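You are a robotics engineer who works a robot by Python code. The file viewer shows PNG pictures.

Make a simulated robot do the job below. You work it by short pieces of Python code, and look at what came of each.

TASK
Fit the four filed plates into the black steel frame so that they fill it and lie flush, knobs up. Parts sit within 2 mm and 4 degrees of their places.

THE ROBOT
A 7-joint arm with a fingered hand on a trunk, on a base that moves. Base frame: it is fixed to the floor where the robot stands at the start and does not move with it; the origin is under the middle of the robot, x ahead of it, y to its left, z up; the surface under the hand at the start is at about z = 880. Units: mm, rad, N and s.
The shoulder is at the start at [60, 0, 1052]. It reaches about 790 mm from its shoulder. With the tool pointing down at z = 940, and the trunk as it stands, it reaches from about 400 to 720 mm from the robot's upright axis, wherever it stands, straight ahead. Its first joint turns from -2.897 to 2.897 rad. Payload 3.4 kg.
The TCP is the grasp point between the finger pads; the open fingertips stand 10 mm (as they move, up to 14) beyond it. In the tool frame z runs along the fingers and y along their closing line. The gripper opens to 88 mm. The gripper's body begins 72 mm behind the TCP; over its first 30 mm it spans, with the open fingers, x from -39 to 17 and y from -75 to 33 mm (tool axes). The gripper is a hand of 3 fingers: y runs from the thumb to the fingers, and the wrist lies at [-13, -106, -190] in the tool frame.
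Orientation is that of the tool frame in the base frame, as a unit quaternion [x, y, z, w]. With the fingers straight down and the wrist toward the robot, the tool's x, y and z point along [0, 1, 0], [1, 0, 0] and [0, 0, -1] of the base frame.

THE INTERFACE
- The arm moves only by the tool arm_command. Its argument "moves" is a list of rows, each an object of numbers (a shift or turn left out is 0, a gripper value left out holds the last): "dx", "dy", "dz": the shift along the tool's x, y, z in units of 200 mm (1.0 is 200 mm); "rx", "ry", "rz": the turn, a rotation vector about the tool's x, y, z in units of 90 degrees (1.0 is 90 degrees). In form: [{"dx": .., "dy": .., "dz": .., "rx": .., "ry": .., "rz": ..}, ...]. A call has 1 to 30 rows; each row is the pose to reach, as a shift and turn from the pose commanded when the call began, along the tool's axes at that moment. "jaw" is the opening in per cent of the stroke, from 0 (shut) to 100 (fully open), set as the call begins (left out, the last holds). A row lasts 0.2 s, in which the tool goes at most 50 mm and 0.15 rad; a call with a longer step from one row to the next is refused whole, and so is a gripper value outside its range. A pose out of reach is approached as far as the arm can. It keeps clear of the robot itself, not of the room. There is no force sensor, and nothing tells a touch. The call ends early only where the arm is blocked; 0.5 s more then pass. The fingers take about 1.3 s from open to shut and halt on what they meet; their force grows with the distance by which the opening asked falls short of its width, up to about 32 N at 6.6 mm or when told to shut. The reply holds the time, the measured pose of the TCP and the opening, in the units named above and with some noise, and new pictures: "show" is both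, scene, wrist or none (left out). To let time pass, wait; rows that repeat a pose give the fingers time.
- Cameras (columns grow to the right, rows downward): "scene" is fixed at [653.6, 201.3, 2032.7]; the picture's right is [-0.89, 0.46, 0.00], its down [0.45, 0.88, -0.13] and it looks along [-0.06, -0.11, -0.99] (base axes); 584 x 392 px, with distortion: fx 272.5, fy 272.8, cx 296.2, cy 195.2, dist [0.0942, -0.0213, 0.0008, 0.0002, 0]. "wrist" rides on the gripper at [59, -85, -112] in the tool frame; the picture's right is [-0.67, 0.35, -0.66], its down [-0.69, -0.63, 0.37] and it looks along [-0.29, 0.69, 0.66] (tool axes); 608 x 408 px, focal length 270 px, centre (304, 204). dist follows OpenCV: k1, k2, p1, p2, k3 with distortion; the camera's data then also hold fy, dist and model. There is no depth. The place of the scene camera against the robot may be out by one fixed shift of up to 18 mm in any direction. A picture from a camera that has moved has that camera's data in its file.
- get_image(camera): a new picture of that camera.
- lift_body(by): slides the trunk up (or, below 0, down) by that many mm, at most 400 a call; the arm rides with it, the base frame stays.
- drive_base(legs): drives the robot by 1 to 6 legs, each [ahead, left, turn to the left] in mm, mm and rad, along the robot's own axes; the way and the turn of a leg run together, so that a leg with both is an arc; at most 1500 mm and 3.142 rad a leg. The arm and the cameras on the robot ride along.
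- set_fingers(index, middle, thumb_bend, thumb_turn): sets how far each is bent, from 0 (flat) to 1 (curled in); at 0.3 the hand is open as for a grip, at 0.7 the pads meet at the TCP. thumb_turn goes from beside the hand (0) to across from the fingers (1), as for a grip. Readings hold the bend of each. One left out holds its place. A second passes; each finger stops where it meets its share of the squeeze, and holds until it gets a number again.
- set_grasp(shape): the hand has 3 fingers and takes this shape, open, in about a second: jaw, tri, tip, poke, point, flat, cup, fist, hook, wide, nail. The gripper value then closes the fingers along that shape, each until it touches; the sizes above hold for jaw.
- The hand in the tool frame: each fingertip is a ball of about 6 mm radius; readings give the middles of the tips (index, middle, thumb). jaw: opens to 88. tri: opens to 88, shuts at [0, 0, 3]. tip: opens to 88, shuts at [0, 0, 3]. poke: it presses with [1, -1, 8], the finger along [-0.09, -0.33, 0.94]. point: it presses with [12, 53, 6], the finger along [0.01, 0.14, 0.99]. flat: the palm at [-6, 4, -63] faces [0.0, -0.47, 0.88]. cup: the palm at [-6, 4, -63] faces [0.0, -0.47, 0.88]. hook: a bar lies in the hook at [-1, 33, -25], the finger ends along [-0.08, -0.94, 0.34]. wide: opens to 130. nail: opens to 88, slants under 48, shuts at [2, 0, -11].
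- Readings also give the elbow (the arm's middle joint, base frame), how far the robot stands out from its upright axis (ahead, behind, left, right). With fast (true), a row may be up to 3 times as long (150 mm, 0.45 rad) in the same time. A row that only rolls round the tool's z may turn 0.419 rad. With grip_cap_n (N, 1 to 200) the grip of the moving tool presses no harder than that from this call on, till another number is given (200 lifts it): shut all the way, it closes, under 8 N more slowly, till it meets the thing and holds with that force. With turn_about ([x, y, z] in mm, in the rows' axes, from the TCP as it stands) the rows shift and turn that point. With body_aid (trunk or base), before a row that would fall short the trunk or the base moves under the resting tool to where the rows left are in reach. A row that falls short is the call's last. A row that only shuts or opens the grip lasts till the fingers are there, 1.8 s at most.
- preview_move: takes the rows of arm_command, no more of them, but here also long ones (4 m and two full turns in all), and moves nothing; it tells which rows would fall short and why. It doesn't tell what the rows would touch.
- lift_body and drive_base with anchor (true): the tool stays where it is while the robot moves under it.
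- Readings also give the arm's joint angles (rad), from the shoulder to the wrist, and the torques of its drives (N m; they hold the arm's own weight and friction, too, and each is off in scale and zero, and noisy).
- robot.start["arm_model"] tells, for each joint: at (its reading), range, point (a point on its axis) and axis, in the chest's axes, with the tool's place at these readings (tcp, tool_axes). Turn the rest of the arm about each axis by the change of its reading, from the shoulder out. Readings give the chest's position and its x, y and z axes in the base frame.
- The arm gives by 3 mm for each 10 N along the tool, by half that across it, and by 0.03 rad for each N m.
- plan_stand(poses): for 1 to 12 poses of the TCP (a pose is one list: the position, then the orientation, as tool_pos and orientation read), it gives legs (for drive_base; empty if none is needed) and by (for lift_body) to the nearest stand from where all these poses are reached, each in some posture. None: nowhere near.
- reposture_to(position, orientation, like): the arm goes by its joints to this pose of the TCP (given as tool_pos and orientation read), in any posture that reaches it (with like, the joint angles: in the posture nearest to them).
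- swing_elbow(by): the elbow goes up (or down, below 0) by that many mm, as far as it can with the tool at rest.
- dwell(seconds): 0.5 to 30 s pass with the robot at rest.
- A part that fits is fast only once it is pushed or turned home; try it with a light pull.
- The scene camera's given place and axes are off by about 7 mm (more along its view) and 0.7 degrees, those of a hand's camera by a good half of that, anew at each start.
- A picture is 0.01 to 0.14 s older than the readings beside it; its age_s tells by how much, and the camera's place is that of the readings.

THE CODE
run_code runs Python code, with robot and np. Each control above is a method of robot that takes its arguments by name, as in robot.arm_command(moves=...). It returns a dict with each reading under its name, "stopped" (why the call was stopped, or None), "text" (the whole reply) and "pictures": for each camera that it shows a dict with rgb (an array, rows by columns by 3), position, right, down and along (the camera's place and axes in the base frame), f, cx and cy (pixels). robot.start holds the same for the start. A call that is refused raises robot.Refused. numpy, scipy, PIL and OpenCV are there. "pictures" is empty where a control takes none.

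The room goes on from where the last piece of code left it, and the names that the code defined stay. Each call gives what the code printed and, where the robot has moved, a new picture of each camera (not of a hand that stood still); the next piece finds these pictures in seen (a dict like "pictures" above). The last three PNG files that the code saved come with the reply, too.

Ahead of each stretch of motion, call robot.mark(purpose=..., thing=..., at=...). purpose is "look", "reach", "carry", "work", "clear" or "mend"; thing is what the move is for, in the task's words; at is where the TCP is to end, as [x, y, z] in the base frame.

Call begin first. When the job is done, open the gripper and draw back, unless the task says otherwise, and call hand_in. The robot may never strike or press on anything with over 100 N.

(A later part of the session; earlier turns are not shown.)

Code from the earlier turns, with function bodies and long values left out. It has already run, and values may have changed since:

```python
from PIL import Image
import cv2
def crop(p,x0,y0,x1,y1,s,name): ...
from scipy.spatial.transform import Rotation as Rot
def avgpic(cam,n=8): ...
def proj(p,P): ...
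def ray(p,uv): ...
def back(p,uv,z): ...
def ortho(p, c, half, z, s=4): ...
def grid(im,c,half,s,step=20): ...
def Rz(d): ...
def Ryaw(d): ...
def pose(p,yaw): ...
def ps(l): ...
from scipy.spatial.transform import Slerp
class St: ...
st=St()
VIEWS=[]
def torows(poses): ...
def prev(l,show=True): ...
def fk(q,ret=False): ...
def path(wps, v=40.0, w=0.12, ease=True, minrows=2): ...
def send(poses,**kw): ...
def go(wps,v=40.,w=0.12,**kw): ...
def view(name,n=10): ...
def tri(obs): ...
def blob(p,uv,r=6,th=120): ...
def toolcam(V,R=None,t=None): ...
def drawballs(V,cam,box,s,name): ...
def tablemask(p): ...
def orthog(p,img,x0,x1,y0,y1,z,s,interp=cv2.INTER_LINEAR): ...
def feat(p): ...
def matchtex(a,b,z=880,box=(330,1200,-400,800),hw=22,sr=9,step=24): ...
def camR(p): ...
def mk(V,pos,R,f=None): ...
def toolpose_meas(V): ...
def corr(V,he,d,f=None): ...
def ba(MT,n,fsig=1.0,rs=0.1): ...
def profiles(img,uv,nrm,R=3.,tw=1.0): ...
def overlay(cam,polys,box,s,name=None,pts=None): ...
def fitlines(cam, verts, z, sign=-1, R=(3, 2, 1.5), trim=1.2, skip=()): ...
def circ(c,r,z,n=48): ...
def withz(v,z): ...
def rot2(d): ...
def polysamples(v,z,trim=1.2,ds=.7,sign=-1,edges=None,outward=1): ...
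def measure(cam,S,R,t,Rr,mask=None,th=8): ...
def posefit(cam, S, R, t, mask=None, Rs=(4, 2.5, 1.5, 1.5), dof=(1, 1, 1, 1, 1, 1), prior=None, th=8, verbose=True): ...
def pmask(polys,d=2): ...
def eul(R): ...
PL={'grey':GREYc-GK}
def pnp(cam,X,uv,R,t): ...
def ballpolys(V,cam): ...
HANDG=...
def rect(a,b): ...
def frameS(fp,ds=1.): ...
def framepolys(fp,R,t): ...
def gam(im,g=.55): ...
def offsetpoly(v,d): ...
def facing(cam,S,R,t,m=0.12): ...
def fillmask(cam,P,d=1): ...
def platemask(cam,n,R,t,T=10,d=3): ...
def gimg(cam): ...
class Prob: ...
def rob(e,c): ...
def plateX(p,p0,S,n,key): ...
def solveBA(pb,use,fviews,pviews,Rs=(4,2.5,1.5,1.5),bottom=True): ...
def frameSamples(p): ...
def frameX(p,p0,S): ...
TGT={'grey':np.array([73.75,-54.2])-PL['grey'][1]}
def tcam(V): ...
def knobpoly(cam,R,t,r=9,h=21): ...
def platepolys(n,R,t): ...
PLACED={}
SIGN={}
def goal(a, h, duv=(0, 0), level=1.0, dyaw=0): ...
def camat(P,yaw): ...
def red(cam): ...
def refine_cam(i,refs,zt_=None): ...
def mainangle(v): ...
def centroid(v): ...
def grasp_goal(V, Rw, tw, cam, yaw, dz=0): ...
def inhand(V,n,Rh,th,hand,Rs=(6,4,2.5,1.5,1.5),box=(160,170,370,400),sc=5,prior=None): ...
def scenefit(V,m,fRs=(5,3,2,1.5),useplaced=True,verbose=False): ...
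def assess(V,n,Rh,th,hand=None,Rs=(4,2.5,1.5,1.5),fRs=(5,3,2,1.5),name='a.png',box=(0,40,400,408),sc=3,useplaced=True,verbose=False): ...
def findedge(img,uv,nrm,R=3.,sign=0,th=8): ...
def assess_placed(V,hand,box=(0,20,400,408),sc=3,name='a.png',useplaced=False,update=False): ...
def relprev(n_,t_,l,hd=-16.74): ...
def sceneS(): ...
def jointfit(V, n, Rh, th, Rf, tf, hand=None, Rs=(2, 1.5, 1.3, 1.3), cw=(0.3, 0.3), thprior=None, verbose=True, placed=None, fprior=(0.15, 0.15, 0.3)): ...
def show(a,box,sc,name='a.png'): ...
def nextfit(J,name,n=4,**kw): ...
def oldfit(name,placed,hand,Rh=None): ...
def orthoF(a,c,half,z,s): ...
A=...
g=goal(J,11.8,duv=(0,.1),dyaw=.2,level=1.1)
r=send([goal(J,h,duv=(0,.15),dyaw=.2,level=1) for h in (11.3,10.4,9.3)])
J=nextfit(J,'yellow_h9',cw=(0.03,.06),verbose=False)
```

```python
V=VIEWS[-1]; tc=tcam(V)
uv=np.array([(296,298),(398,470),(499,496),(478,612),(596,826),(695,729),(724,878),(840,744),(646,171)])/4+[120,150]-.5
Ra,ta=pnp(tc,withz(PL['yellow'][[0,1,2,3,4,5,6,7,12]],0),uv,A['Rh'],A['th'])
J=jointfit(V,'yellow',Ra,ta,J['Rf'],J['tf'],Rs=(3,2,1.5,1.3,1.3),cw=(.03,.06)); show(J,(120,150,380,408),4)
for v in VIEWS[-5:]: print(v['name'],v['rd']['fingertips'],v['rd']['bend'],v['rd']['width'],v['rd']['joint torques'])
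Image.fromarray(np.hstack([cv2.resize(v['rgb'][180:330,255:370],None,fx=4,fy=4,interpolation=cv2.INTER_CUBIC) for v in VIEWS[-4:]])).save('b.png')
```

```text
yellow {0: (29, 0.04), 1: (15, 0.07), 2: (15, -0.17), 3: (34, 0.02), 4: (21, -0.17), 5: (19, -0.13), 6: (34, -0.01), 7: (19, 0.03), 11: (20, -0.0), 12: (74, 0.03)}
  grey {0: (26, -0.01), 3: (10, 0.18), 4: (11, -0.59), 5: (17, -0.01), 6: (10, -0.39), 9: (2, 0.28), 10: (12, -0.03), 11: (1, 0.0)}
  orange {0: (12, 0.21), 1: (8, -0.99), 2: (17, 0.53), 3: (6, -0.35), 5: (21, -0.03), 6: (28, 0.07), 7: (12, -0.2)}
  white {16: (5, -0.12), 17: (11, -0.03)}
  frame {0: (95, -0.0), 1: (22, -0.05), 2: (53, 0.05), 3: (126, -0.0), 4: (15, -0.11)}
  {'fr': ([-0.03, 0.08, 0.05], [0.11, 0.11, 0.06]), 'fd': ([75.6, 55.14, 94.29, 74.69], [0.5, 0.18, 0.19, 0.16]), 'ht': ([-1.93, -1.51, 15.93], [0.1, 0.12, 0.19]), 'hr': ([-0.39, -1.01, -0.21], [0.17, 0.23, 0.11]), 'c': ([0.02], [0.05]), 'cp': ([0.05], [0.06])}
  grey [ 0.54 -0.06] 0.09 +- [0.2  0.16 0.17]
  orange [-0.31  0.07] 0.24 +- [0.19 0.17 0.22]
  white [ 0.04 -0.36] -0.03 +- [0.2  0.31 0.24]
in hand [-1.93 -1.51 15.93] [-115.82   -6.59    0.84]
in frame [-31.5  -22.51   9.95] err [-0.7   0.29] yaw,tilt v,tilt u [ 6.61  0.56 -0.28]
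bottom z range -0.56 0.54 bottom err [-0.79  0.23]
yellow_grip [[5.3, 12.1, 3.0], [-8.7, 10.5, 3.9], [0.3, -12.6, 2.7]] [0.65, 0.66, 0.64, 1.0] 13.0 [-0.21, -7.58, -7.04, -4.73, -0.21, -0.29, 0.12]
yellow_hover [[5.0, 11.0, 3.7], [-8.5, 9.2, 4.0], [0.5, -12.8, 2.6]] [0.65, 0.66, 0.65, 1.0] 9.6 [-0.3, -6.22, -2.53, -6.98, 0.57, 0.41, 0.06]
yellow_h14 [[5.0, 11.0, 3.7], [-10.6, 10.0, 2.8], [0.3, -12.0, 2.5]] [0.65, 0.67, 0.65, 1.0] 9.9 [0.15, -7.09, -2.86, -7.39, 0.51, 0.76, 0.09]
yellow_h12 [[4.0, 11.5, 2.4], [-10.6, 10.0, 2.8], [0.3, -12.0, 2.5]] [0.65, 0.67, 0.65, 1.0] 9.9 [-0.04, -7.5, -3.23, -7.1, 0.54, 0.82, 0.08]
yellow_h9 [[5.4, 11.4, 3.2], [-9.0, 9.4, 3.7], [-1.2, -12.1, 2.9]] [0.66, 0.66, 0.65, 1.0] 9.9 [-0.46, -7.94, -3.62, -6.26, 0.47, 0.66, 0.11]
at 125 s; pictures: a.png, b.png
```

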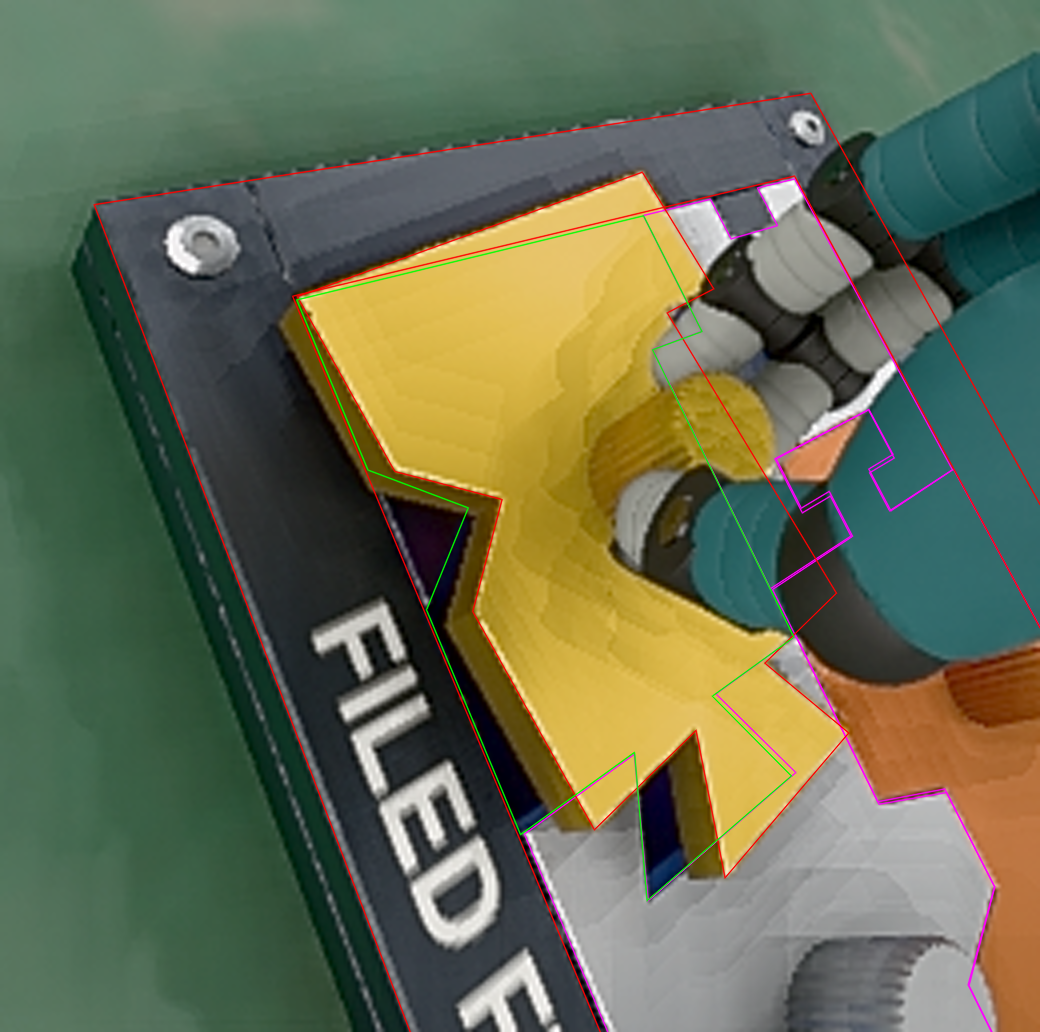

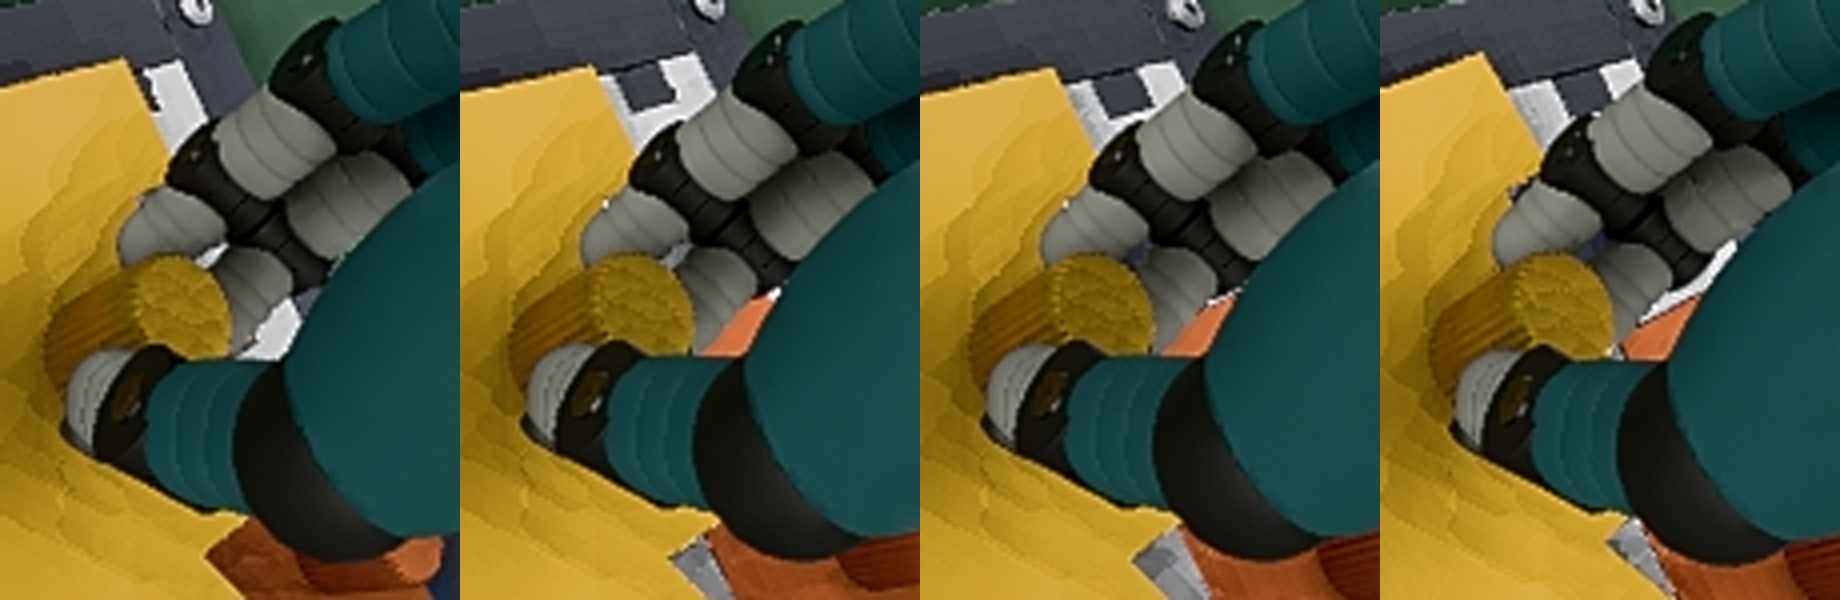

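```python
robot.mark(purpose='mend',thing='yellow plate',at=[575,238,928])
g=goal(J,11.8,duv=(0,.1),dyaw=.2,level=.8); print(g[0]-st.P,eul(g[1]@st.R.T))
mid=Slerp([0,1],Rot.from_matrix([st.R,g[1]]))
r=send([(st.P+[0,0,2.4],st.R),(st.P+[0,0,2.8],mid([.15]).as_matrix()[0]),((st.P+g[0])/2+[0,0,1.7],mid([.5]).as_matrix()[0]),(g[0]+[0,0,.4],mid([.85]).as_matrix()[0]),g])
def nextfit2(J,name,n=4,**kw):
    V=view(name,n); P0,R0_=toolpose_meas(J['V']); P1,R1_=toolpose_meas(V)
    Rf=R1_.T@R0_@J['Rf']; tf=R1_.T@(R0_@J['tf']+P0-P1)
    tc=tcam(V); c=gimg(red(tc)); S=polysamples(PL[J['n']],0); m=pmask(HANDG+[knobpoly(tc,J['Rh'],J['th'])]); best=None
    for a in np.arange(-10,10.1,1.):
        R=J['Rh']@Rz(a); q,nn,ok=measure(c,S,R,J['th'],1.5,m,15); sc=ok.sum()
        if best is None or sc>best[0]: best=(sc,R,a)
    print('spin guess',best[2])
    return jointfit(V,J['n'],best[1],J['th'],Rf,tf,Rs=(3,2,1.5,1.3,1.3),**kw)
J=nextfit2(J,'yellow_h12b',cw=(0.03,.06),verbose=False); show(J,(120,150,380,408),4); print(r['fingertips'])
```

```text
[-0.39065038 -0.57829061  1.84729086] [-6.41 -0.14 -0.47]
t 126.6 stopped None cmd [575.1 237.8 928.1] meas-cmd [ 1.3 -0.9  1. ] rot [ 0.06  0.21 -0.12] w 8.9
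  q [0.126, 0.473, -0.867, 1.937, 1.168, 1.225, -1.983] tq [-1.0, -7.57, -3.71, -6.56, 0.56, 0.61, 0.18] chest [263.1, 550.2, 1051.3]
spin guess -7.0
  grey [ 0.64 -0.07] 0.14 +- [0.18 0.15 0.14]
  orange [-0.43  0.05] 0.27 +- [0.18 0.18 0.21]
  white [ 0.15 -0.35] 0.02 +- [0.18 0.27 0.24]
in hand [-1.3  -1.69 16.29] [-122.59   -5.44    1.51]
in frame [-32.17 -23.15  11.13] err [-1.37 -0.35] yaw,tilt v,tilt u [-6.51  1.06 -0.14]
bottom z range 0.24 2.03 bottom err [-1.55 -0.36]
[[4.9, 10.2, 3.3], [-8.9, 8.7, 3.2], [1.0, -12.8, 3.0]]
at 127 s; pictures: scene, wrist, a.png
```

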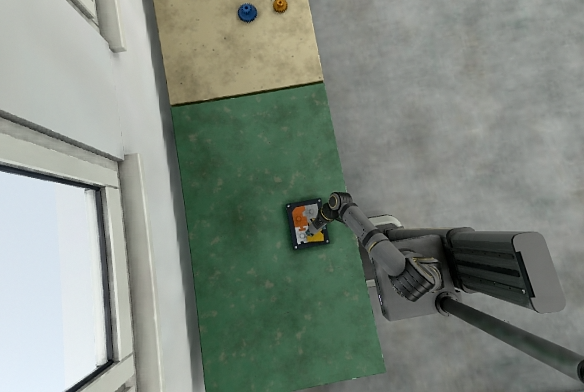

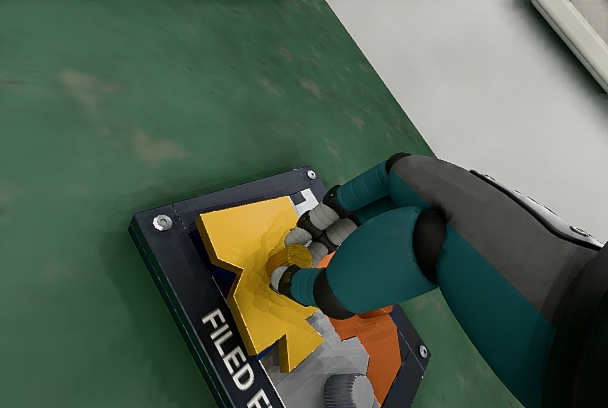

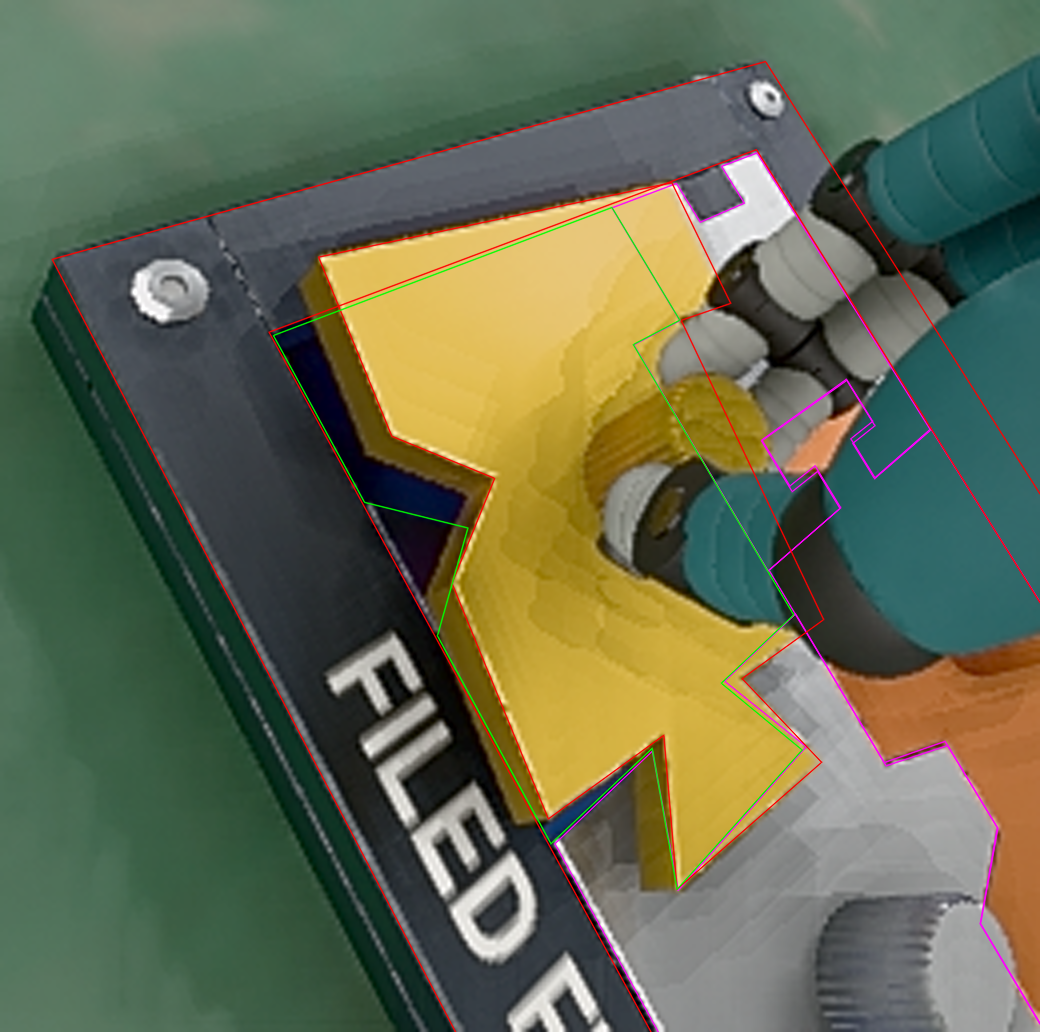

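```python
robot.mark(purpose='carry',thing='yellow plate',at=[575,237,917])
y_=eul(J['Rr'])[0]
r=send([goal(J,h,duv=(-.1,.1),dyaw=y_,level=1.2) for h in (11.2,10.7,10.0,9.4)])
J=nextfit2(J,'yellow_t1',cw=(0.03,.06),verbose=False); show(J,(120,150,380,408),4); print(r['fingertips'])
```

```text
t 128.1 stopped None cmd [575.3 236.8 926.4] meas-cmd [0.9 0.2 0.6] rot [-0.16 -0.25 -0.13] w 9.0
  q [0.113, 0.463, -0.869, 1.953, 1.168, 1.194, -1.997] tq [-0.21, -7.2, -3.33, -6.4, 0.48, 0.59, 0.09] chest [263.1, 550.2, 1051.3]
spin guess 0.0
  grey [ 0.64 -0.14] 0.02 +- [0.21 0.17 0.21]
  orange [-0.4   0.18] 0.22 +- [0.18 0.18 0.21]
  white [ 0.08 -0.39] 0.02 +- [0.18 0.27 0.24]
in hand [-1.48 -1.51 16.21] [-122.7    -5.18    1.48]
in frame [-30.59 -22.47   9.45] err [0.21 0.33] yaw,tilt v,tilt u [-6.62 -0.03  0.25]
bottom z range -0.71 -0.41 bottom err [0.22 0.37]
[[4.9, 10.2, 3.3], [-9.8, 9.6, 3.6], [-0.1, -12.1, 3.1]]
at 128 s; pictures: scene, wrist, a.png
```

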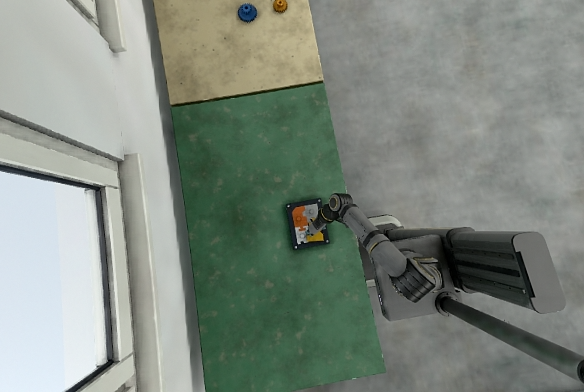

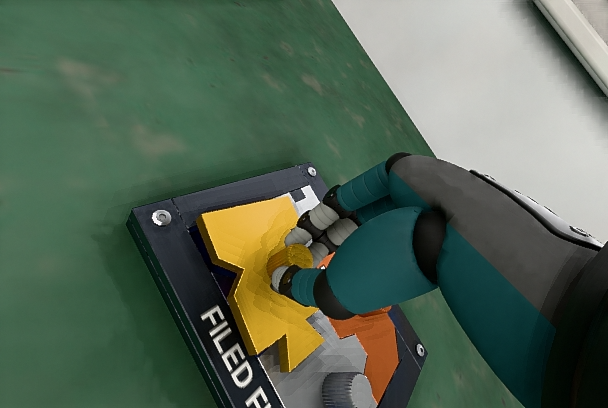

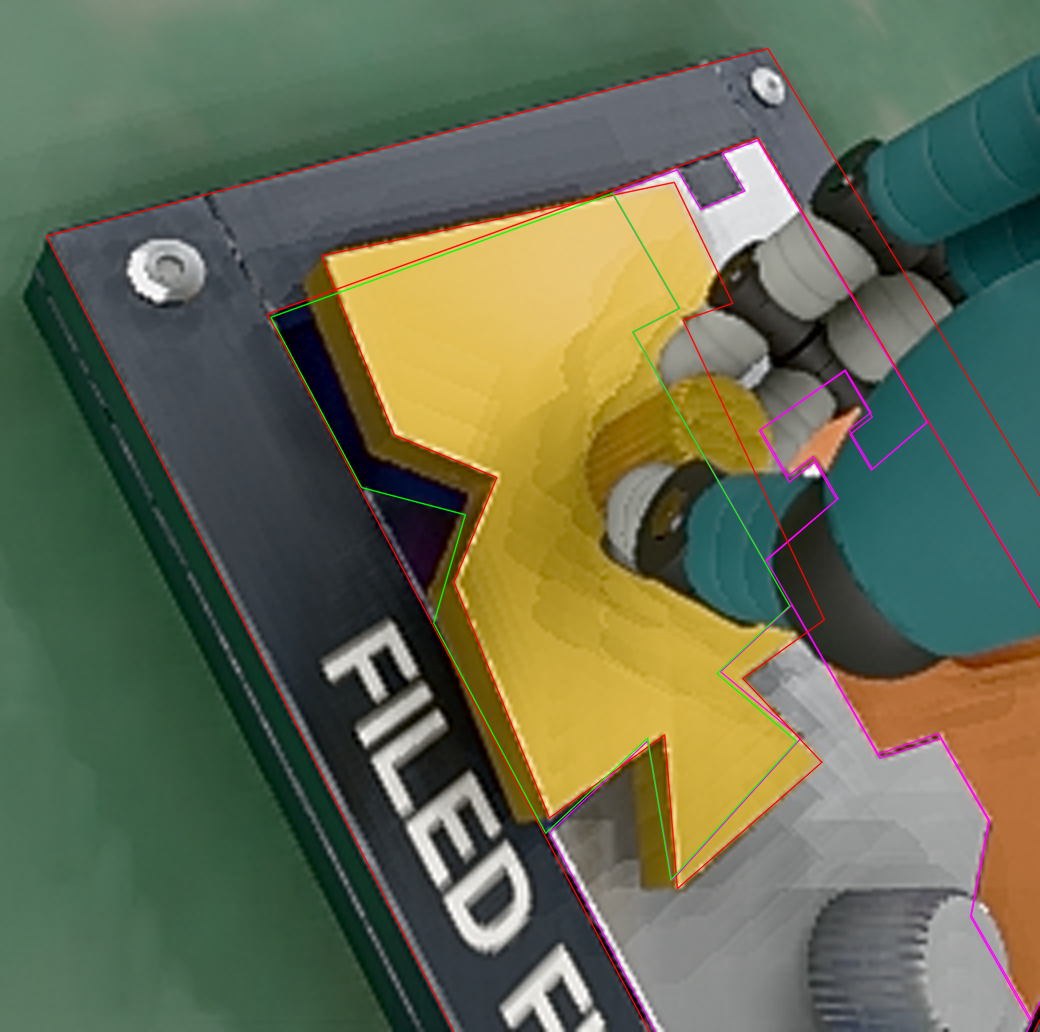

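```python
y_=eul(J['Rr'])[0]
r=send([goal(J,h,duv=(.05,.5),dyaw=y_+(0.3-y_)*f,level=1) for f,h in ((.15,9.5),(.4,9.45),(.65,9.35),(.85,9.15),(.97,8.9),(1,8.5))])
J=nextfit2(J,'yellow_t2',cw=(0.03,.06),verbose=False); show(J,(120,150,380,408),4); print(r['fingertips'])
```

```text
t 129.6 stopped None cmd [575.5 237.  925.4] meas-cmd [ 1.4 -0.7  1.9] rot [-0.26 -0.38 -0.28] w 9.0
  q [0.155, 0.51, -0.84, 1.885, 1.134, 1.276, -2.058] tq [0.21, -6.71, -2.98, -6.51, 0.26, 0.64, 0.05] chest [263.1, 550.2, 1051.3]
spin guess 0.0
  grey [ 0.57 -0.04] 0.03 +- [0.21 0.16 0.2 ]
  orange [-0.31  0.06] 0.21 +- [0.19 0.17 0.21]
  white [ 0.03 -0.45] 0.0 +- [0.24 0.28 0.24]
in hand [-1.83 -1.13 16.19] [-122.72   -5.21    2.77]
in frame [-30.6  -21.23   9.07] err [0.2  1.57] yaw,tilt v,tilt u [ 0.09 -0.1   1.36]
bottom z range -1.76 -0.16 bottom err [0.22 1.81]
[[4.9, 10.2, 3.3], [-9.8, 9.6, 3.6], [0.2, -11.9, 3.3]]
at 130 s; pictures: scene, wrist, a.png
```

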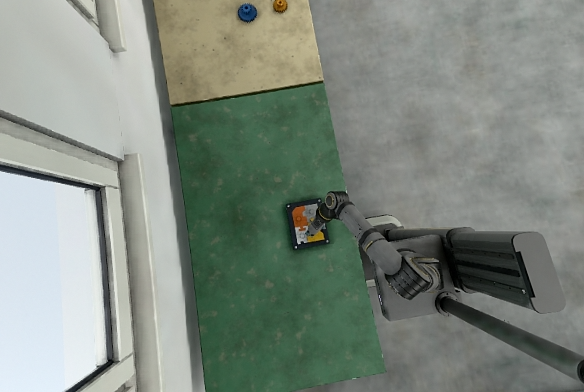

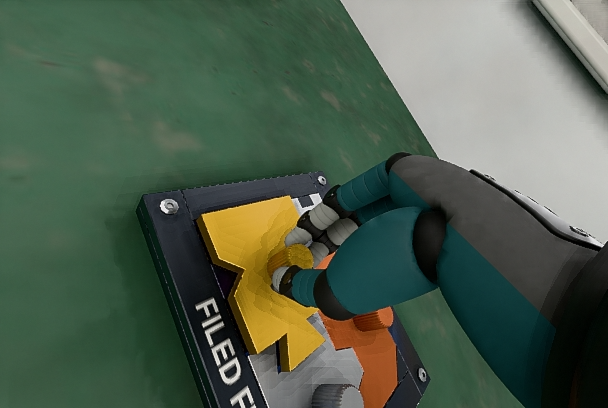

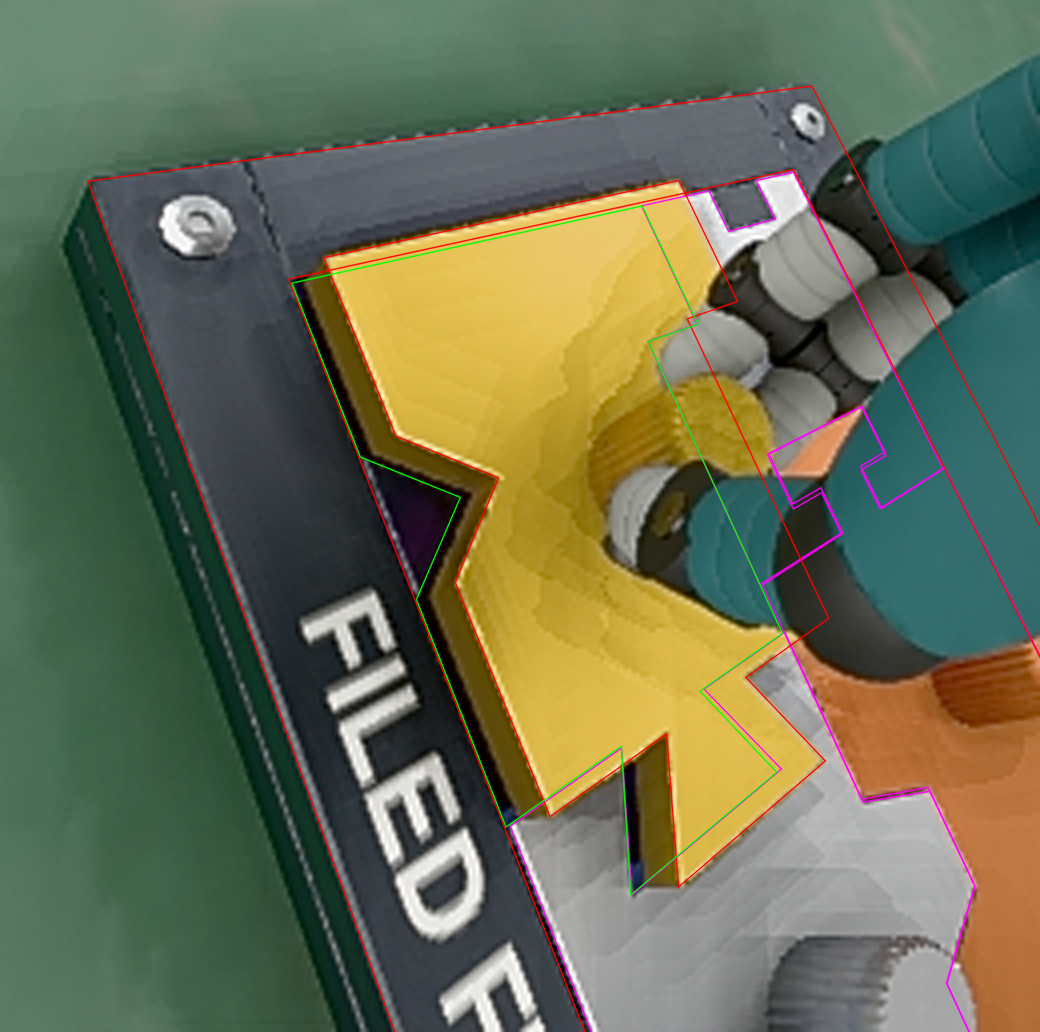

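```python
r=send([goal(J,h,duv=(.1,v),dyaw=.15,level=l) for h,v,l in ((9.1,.9,0),(8.9,.3,.2),(8.5,.1,.4))])
J=nextfit2(J,'yellow_t3',cw=(0.03,.06),verbose=False); show(J,(120,150,380,408),4); print(r['fingertips'])
```

```text
t 130.9 stopped None cmd [574.3 237.4 924.9] meas-cmd [2.2 0.5 0.3] rot [-0.22 -0.21 -0.05] w 9.3
  q [0.155, 0.511, -0.84, 1.888, 1.131, 1.276, -2.056] tq [0.03, -7.48, -3.97, -5.51, 0.2, 0.68, 0.08] chest [263.4, 550.1, 1051.3]
spin guess 0.0
  grey [ 0.68 -0.1 ] 0.01 +- [0.22 0.16 0.21]
  orange [-0.26  0.08] 0.2 +- [0.19 0.16 0.21]
  white [ 0.16 -0.38] -0.02 +- [0.22 0.3  0.24]
in hand [-2.15 -1.01 16.32] [-122.99   -6.15    2.84]
in frame [-30.82 -22.57   7.02] err [-0.02  0.23] yaw,tilt v,tilt u [-0.03 -0.91  1.03]
bottom z range -4.25 -2.05 bottom err [0.13 0.41]
[[4.9, 10.2, 3.3], [-9.8, 9.6, 3.6], [0.2, -11.9, 3.3]]
at 131 s; pictures: scene, wrist, a.png
```

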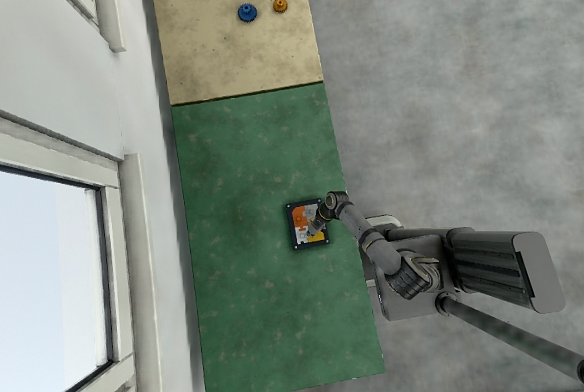

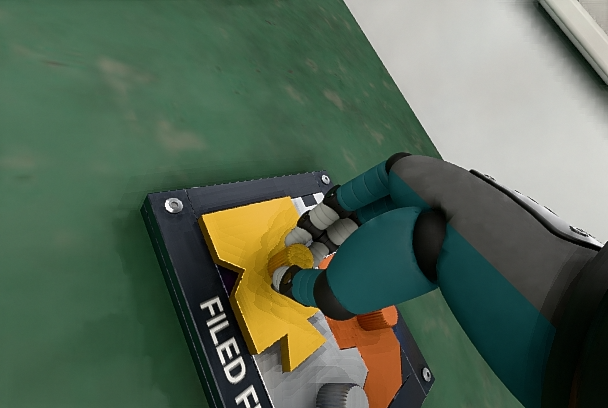

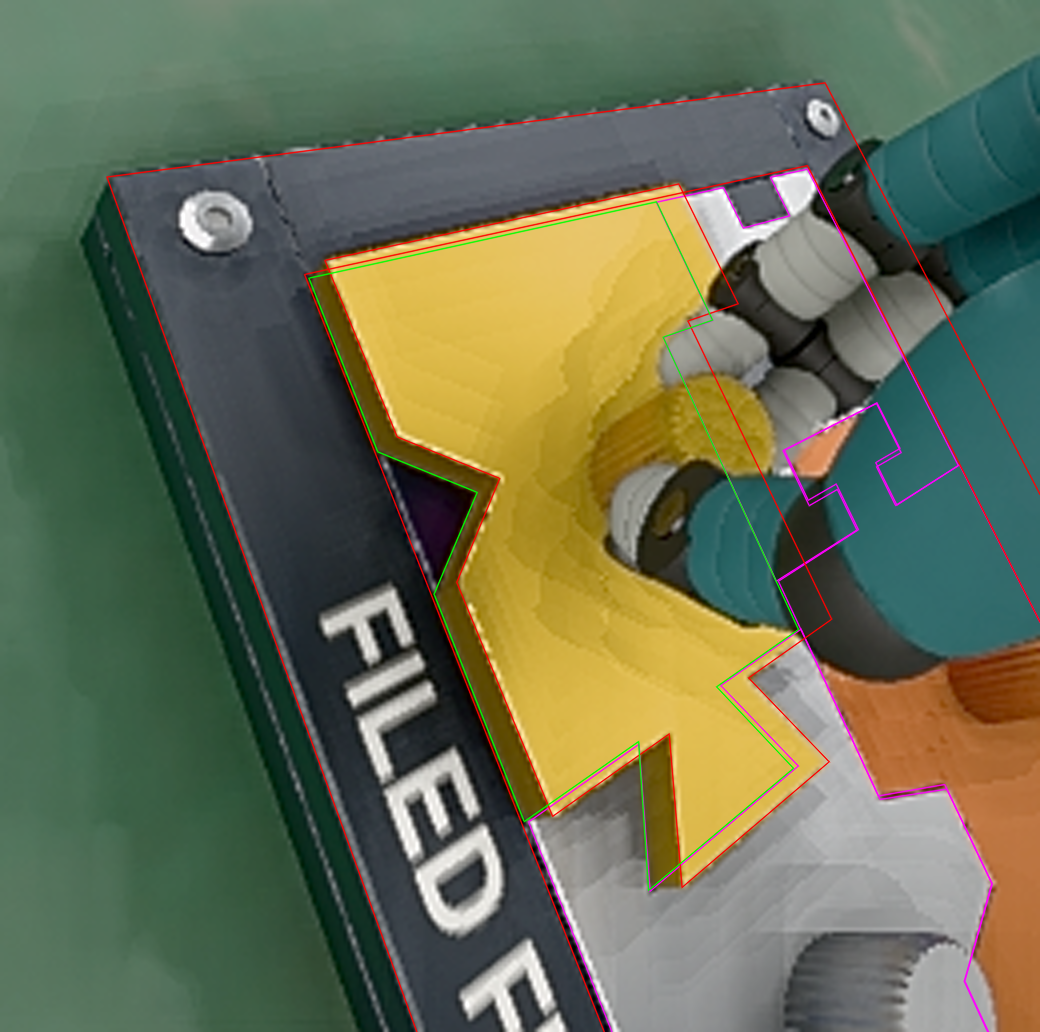

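```python
r=send([goal(J,h,duv=(0,.3),dyaw=0,level=l) for h,l in ((6.3,.5),(5,.9),(3.3,1),(1.5,1),(-.2,1),(-1.6,1))])
J=nextfit2(J,'yellow_h0',cw=(0.03,.06),verbose=False); show(J,(120,150,380,408),4); print(r['fingertips'])
```

```text
t 132.4 stopped None cmd [574.5 237.1 916.2] meas-cmd [1.4 0.4 1.9] rot [-0.26 -0.22  0.21] w 9.0
  q [0.171, 0.546, -0.822, 1.866, 1.134, 1.29, -2.049] tq [0.0, -6.63, -3.25, -5.46, 0.3, 0.41, 0.05] chest [263.1, 550.2, 1051.4]
spin guess 0.0
  grey [0.62 0.  ] 0.0 +- [0.22 0.16 0.21]
  orange [-0.29  0.09] 0.17 +- [0.19 0.16 0.2 ]
  white [ 0.14 -0.45] -0.01 +- [0.19 0.31 0.24]
in hand [-2.5  -1.19 16.39] [-123.31   -6.3     3.09]
in frame [-30.76 -22.45  -0.67] err [0.04 0.35] yaw,tilt v,tilt u [-0.02 -0.29 -0.  ]
bottom z range -10.89 -10.43 bottom err [0.09 0.35]
[[3.7, 10.9, 3.0], [-9.8, 9.6, 3.6], [0.2, -11.9, 3.3]]
at 132 s; pictures: scene, wrist, a.png
```

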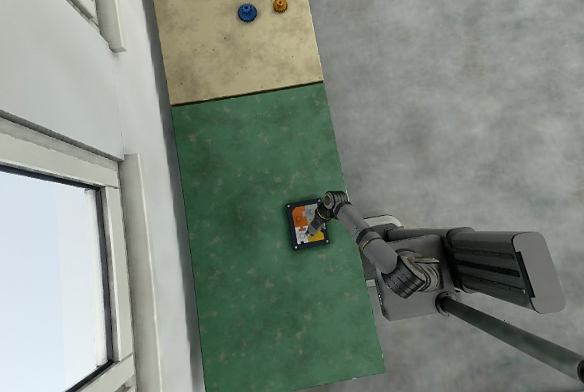

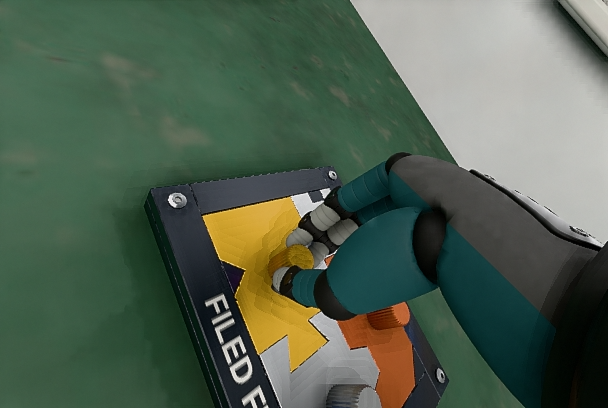

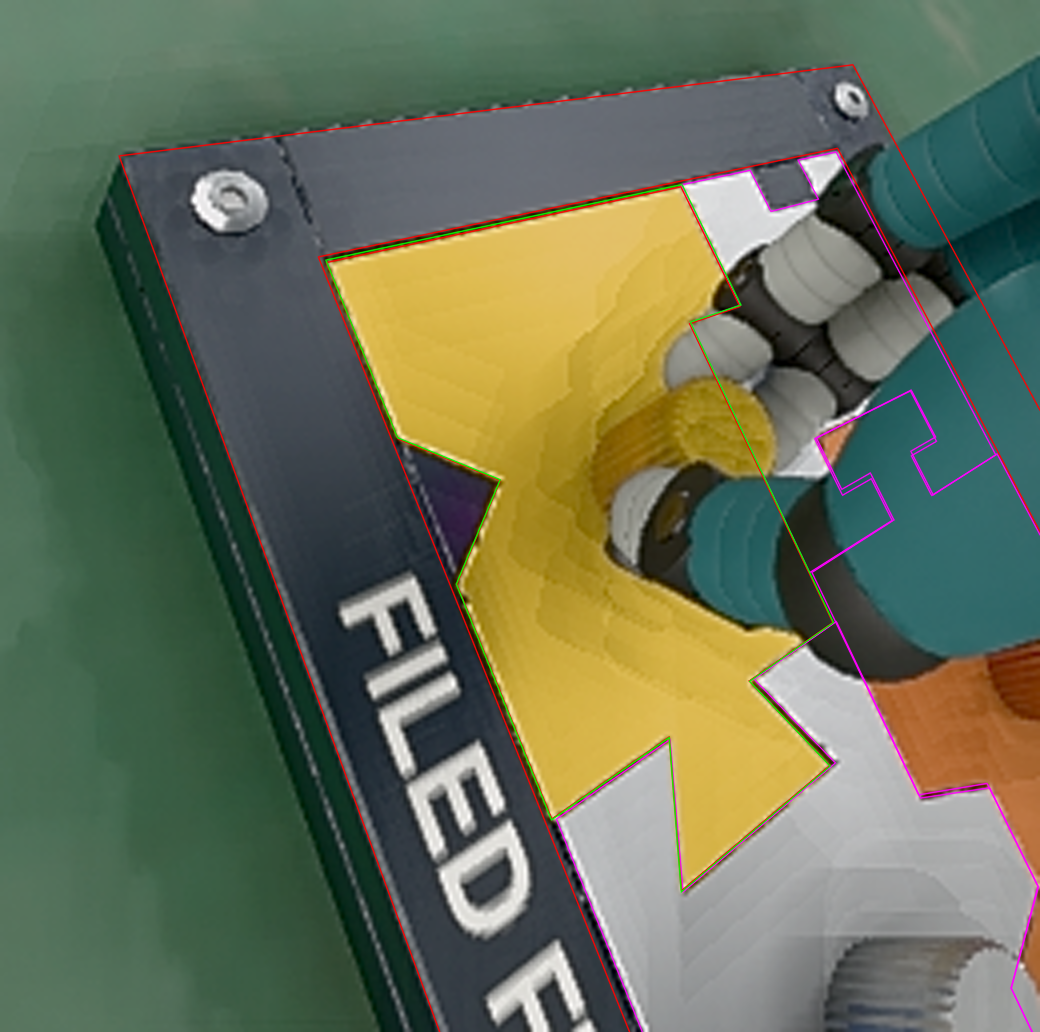

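```python
PLACED['yellow']=(Rz(0),np.r_[TGT['yellow']+[0,-.1],0]); SIGN['yellow']=0
robot.mark(purpose='clear',thing='yellow plate',at=[545,190,1010])
r=send([(st.P,st.R)],jaw=34)
P0=st.P.copy(); Rs_=Slerp([0,1],Rot.from_matrix([st.R,Ryaw(0)])); Rm=lambda f: Rs_([f]).as_matrix()[0]
r=send([(P0+[0,0,7],st.R),(P0+[0,0,22],st.R),(P0+[0,-2,42],Rm(.1)),(P0+[-3,-14,62],Rm(.4)),(P0+[-8,-32,78],Rm(.7)),(P0+[-12,-46,88],Rm(.92)),(P0+[-14,-52,92],Rm(1))],jaw=58)
V=view('final',6); crop(gam(V['rgb'],.75),0,90,380,408,3,'b.png')
```

```text
t 133.8 stopped None cmd [574.5 237.1 916.2] meas-cmd [2.2 1.2 0.8] rot [-0.26 -0.22  0.21] w 28.5
  q [0.173, 0.55, -0.82, 1.868, 1.136, 1.288, -2.053] tq [-0.32, -6.73, -3.2, -5.41, 0.21, 0.36, 0.07] chest [263.0, 550.3, 1051.3]
t 135.8 stopped None cmd [ 560.5  185.1 1008.2] meas-cmd [ 0.9 -0.8  2.7] rot [-0.16 -0.16  0.16] w 50.3
  q [0.077, 0.349, -0.991, 1.789, 1.019, 1.187, -1.733] tq [-0.53, -5.71, -2.68, -6.1, 0.31, 0.06, 0.04] chest [262.8, 550.4, 1051.2]
at 136 s; pictures: scene, wrist, b.png
```

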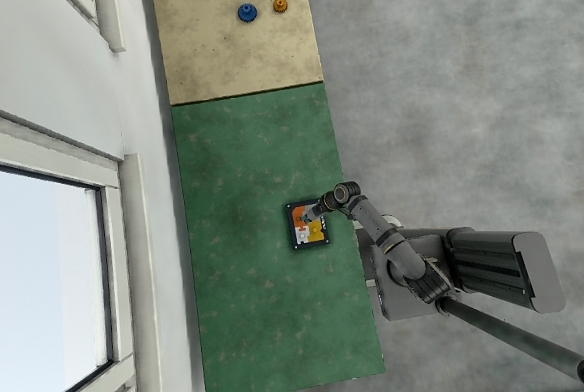

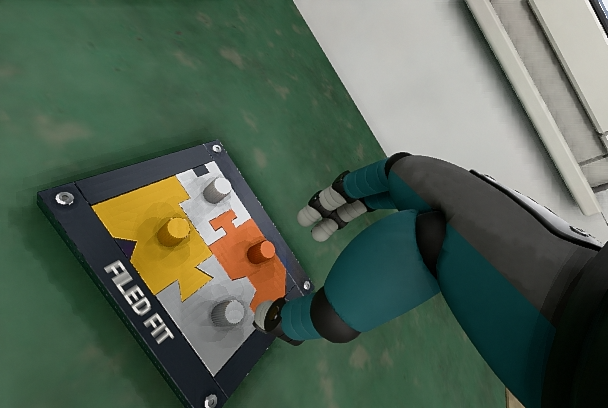

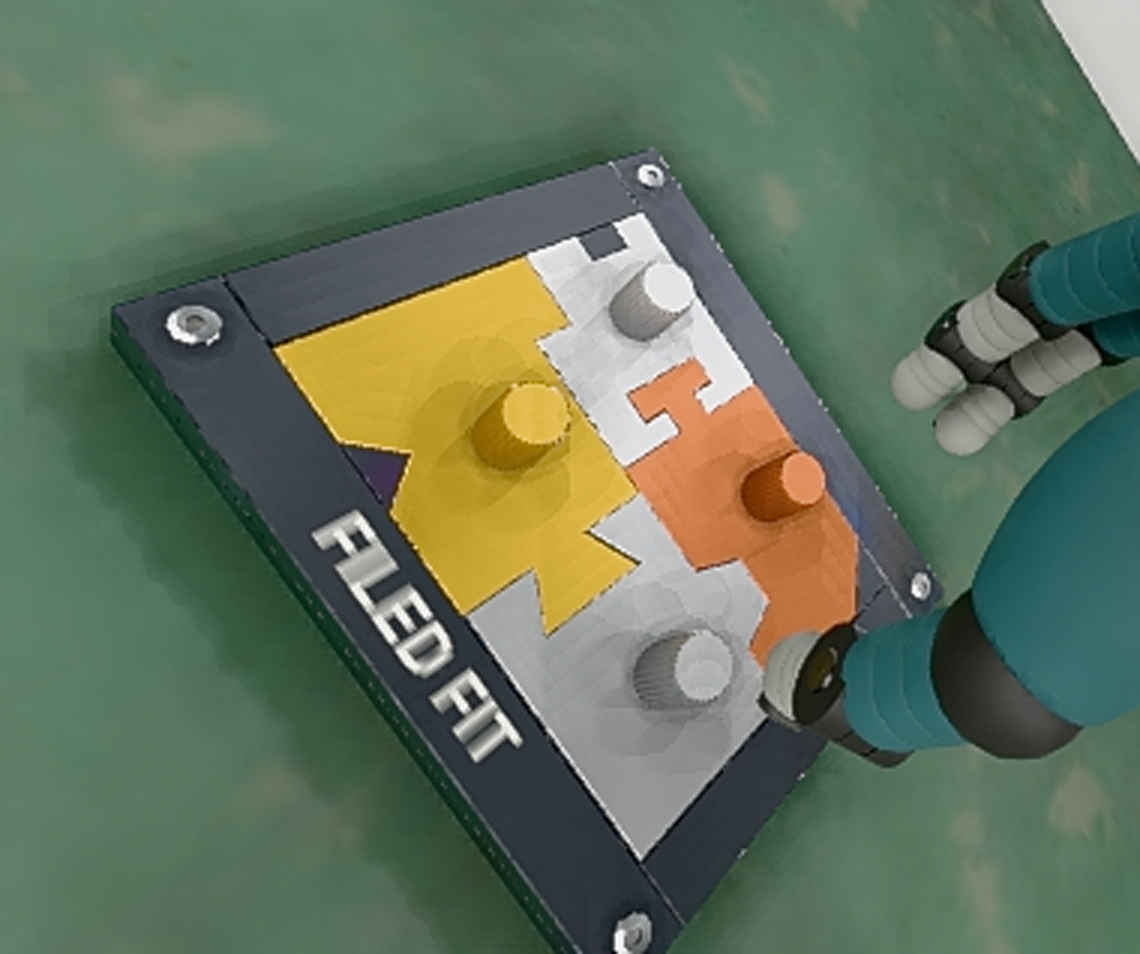

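```python
HAND58=[[(250,322),(258,298),(285,293),(312,290),(330,255),(312,243),(295,218),(310,190),(340,172),(400,150),(607,240),(607,407),(470,407),(435,295),(345,346),(295,348)]]
P0,R0_=toolpose_meas(J['V']); P1,R1_=toolpose_meas(V)
F=jointfit(V,None,None,None,R1_.T@R0_@J['Rf'],R1_.T@(R0_@J['tf']+P0-P1),hand=HAND58,Rs=(4,3,2,1.5,1.3),verbose=False)
cf=F['cf']; m=pmask(HAND58+[knobpoly(cf,R,t,h=22) for R,t in F['now'].values()])
for k,(R,t) in F['now'].items():
    R2,t2,_=posefit(gimg(cf),polysamples(PL[k],0,sign=0),R,t,m,Rs=(2,1.5,1.3),verbose=False); print(k,'height',t2[2].round(2),'yaw/tilts',eul(R2))
Image.fromarray(orthoF(F,(0,0),100,0,5)).save('a.png')
robot.mark(purpose='clear',thing='filled frame',at=[515,200,1070])
r=go([((515,200,1070),Ryaw(0))],v=30,jaw=100)
```

```text
grey [ 0.48 -0.09] 0.08 +- [0.1 0.1 0.1]
  orange [-1.   -0.09] 0.23 +- [0.12 0.12 0.16]
  white [-0.14 -0.36] -0.03 +- [0.11 0.1  0.14]
  yellow [0.31 0.01] 0.0 +- [0.1  0.1  0.09]
grey height -0.44 yaw/tilts [0.31 0.92 0.35]
orange height -0.42 yaw/tilts [ 0.13 -1.09  0.16]
white height -1.79 yaw/tilts [-0.06 -0.11  0.24]
yellow height -0.03 yaw/tilts [-0.12 -0.44  0.45]
t 137.9 stopped None cmd [ 515.  200. 1070.] meas-cmd [ 0.5 -0.1  2.9] rot [-0.16 -0.16  0.16] w 78.9
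  q [0.007, 0.103, -1.079, 1.784, 0.77, 1.258, -1.599] tq [0.03, -3.02, -0.55, -7.24, 0.36, 0.12, 0.05] chest [262.8, 550.4, 1051.2]
at 138 s; pictures: scene, wrist, a.png
```

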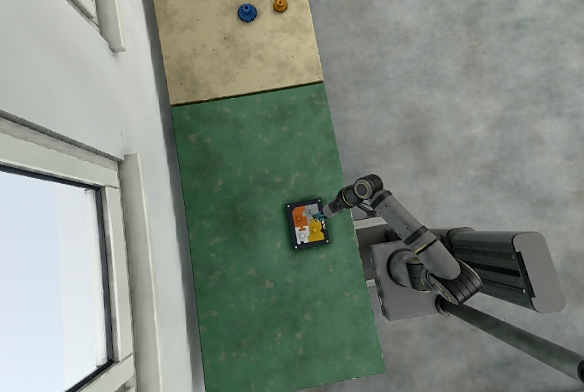

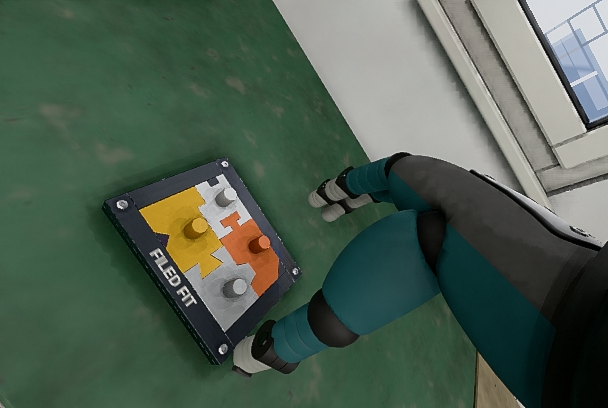

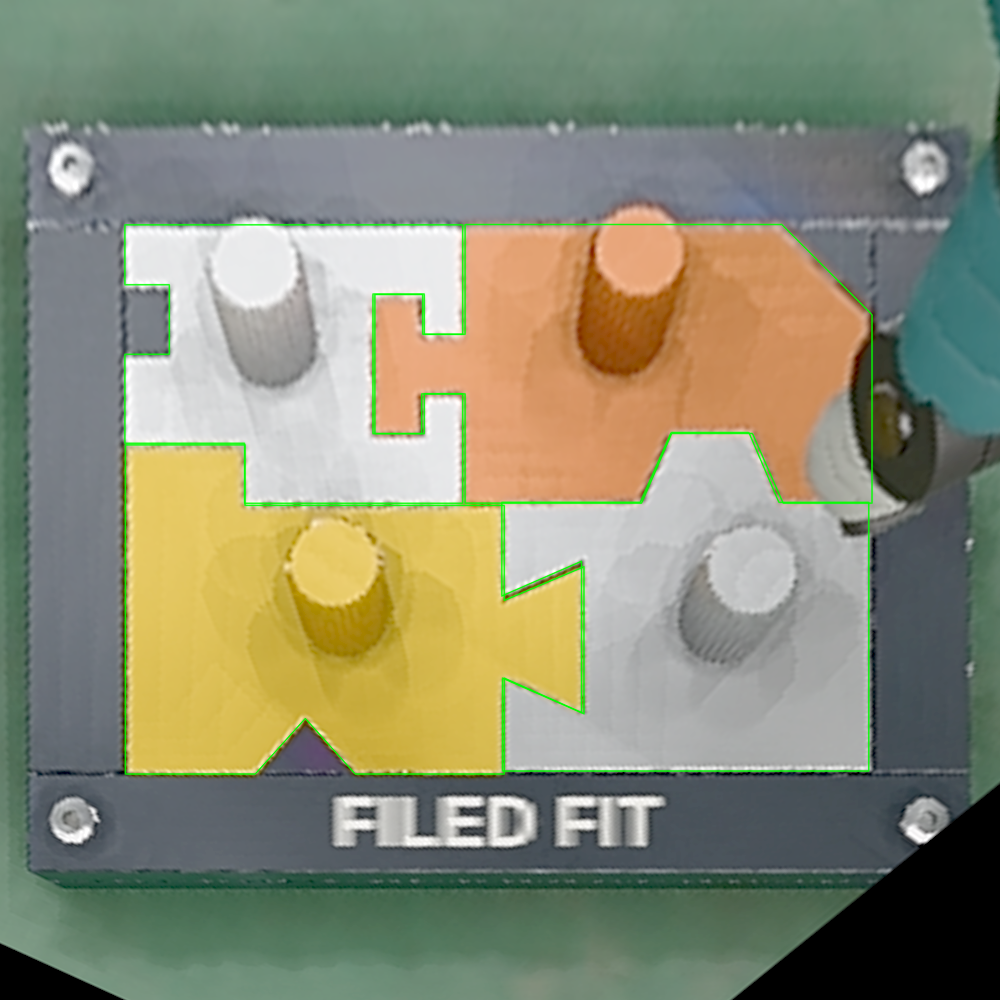

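Request:
hand_in()

```text
Handed in.
```

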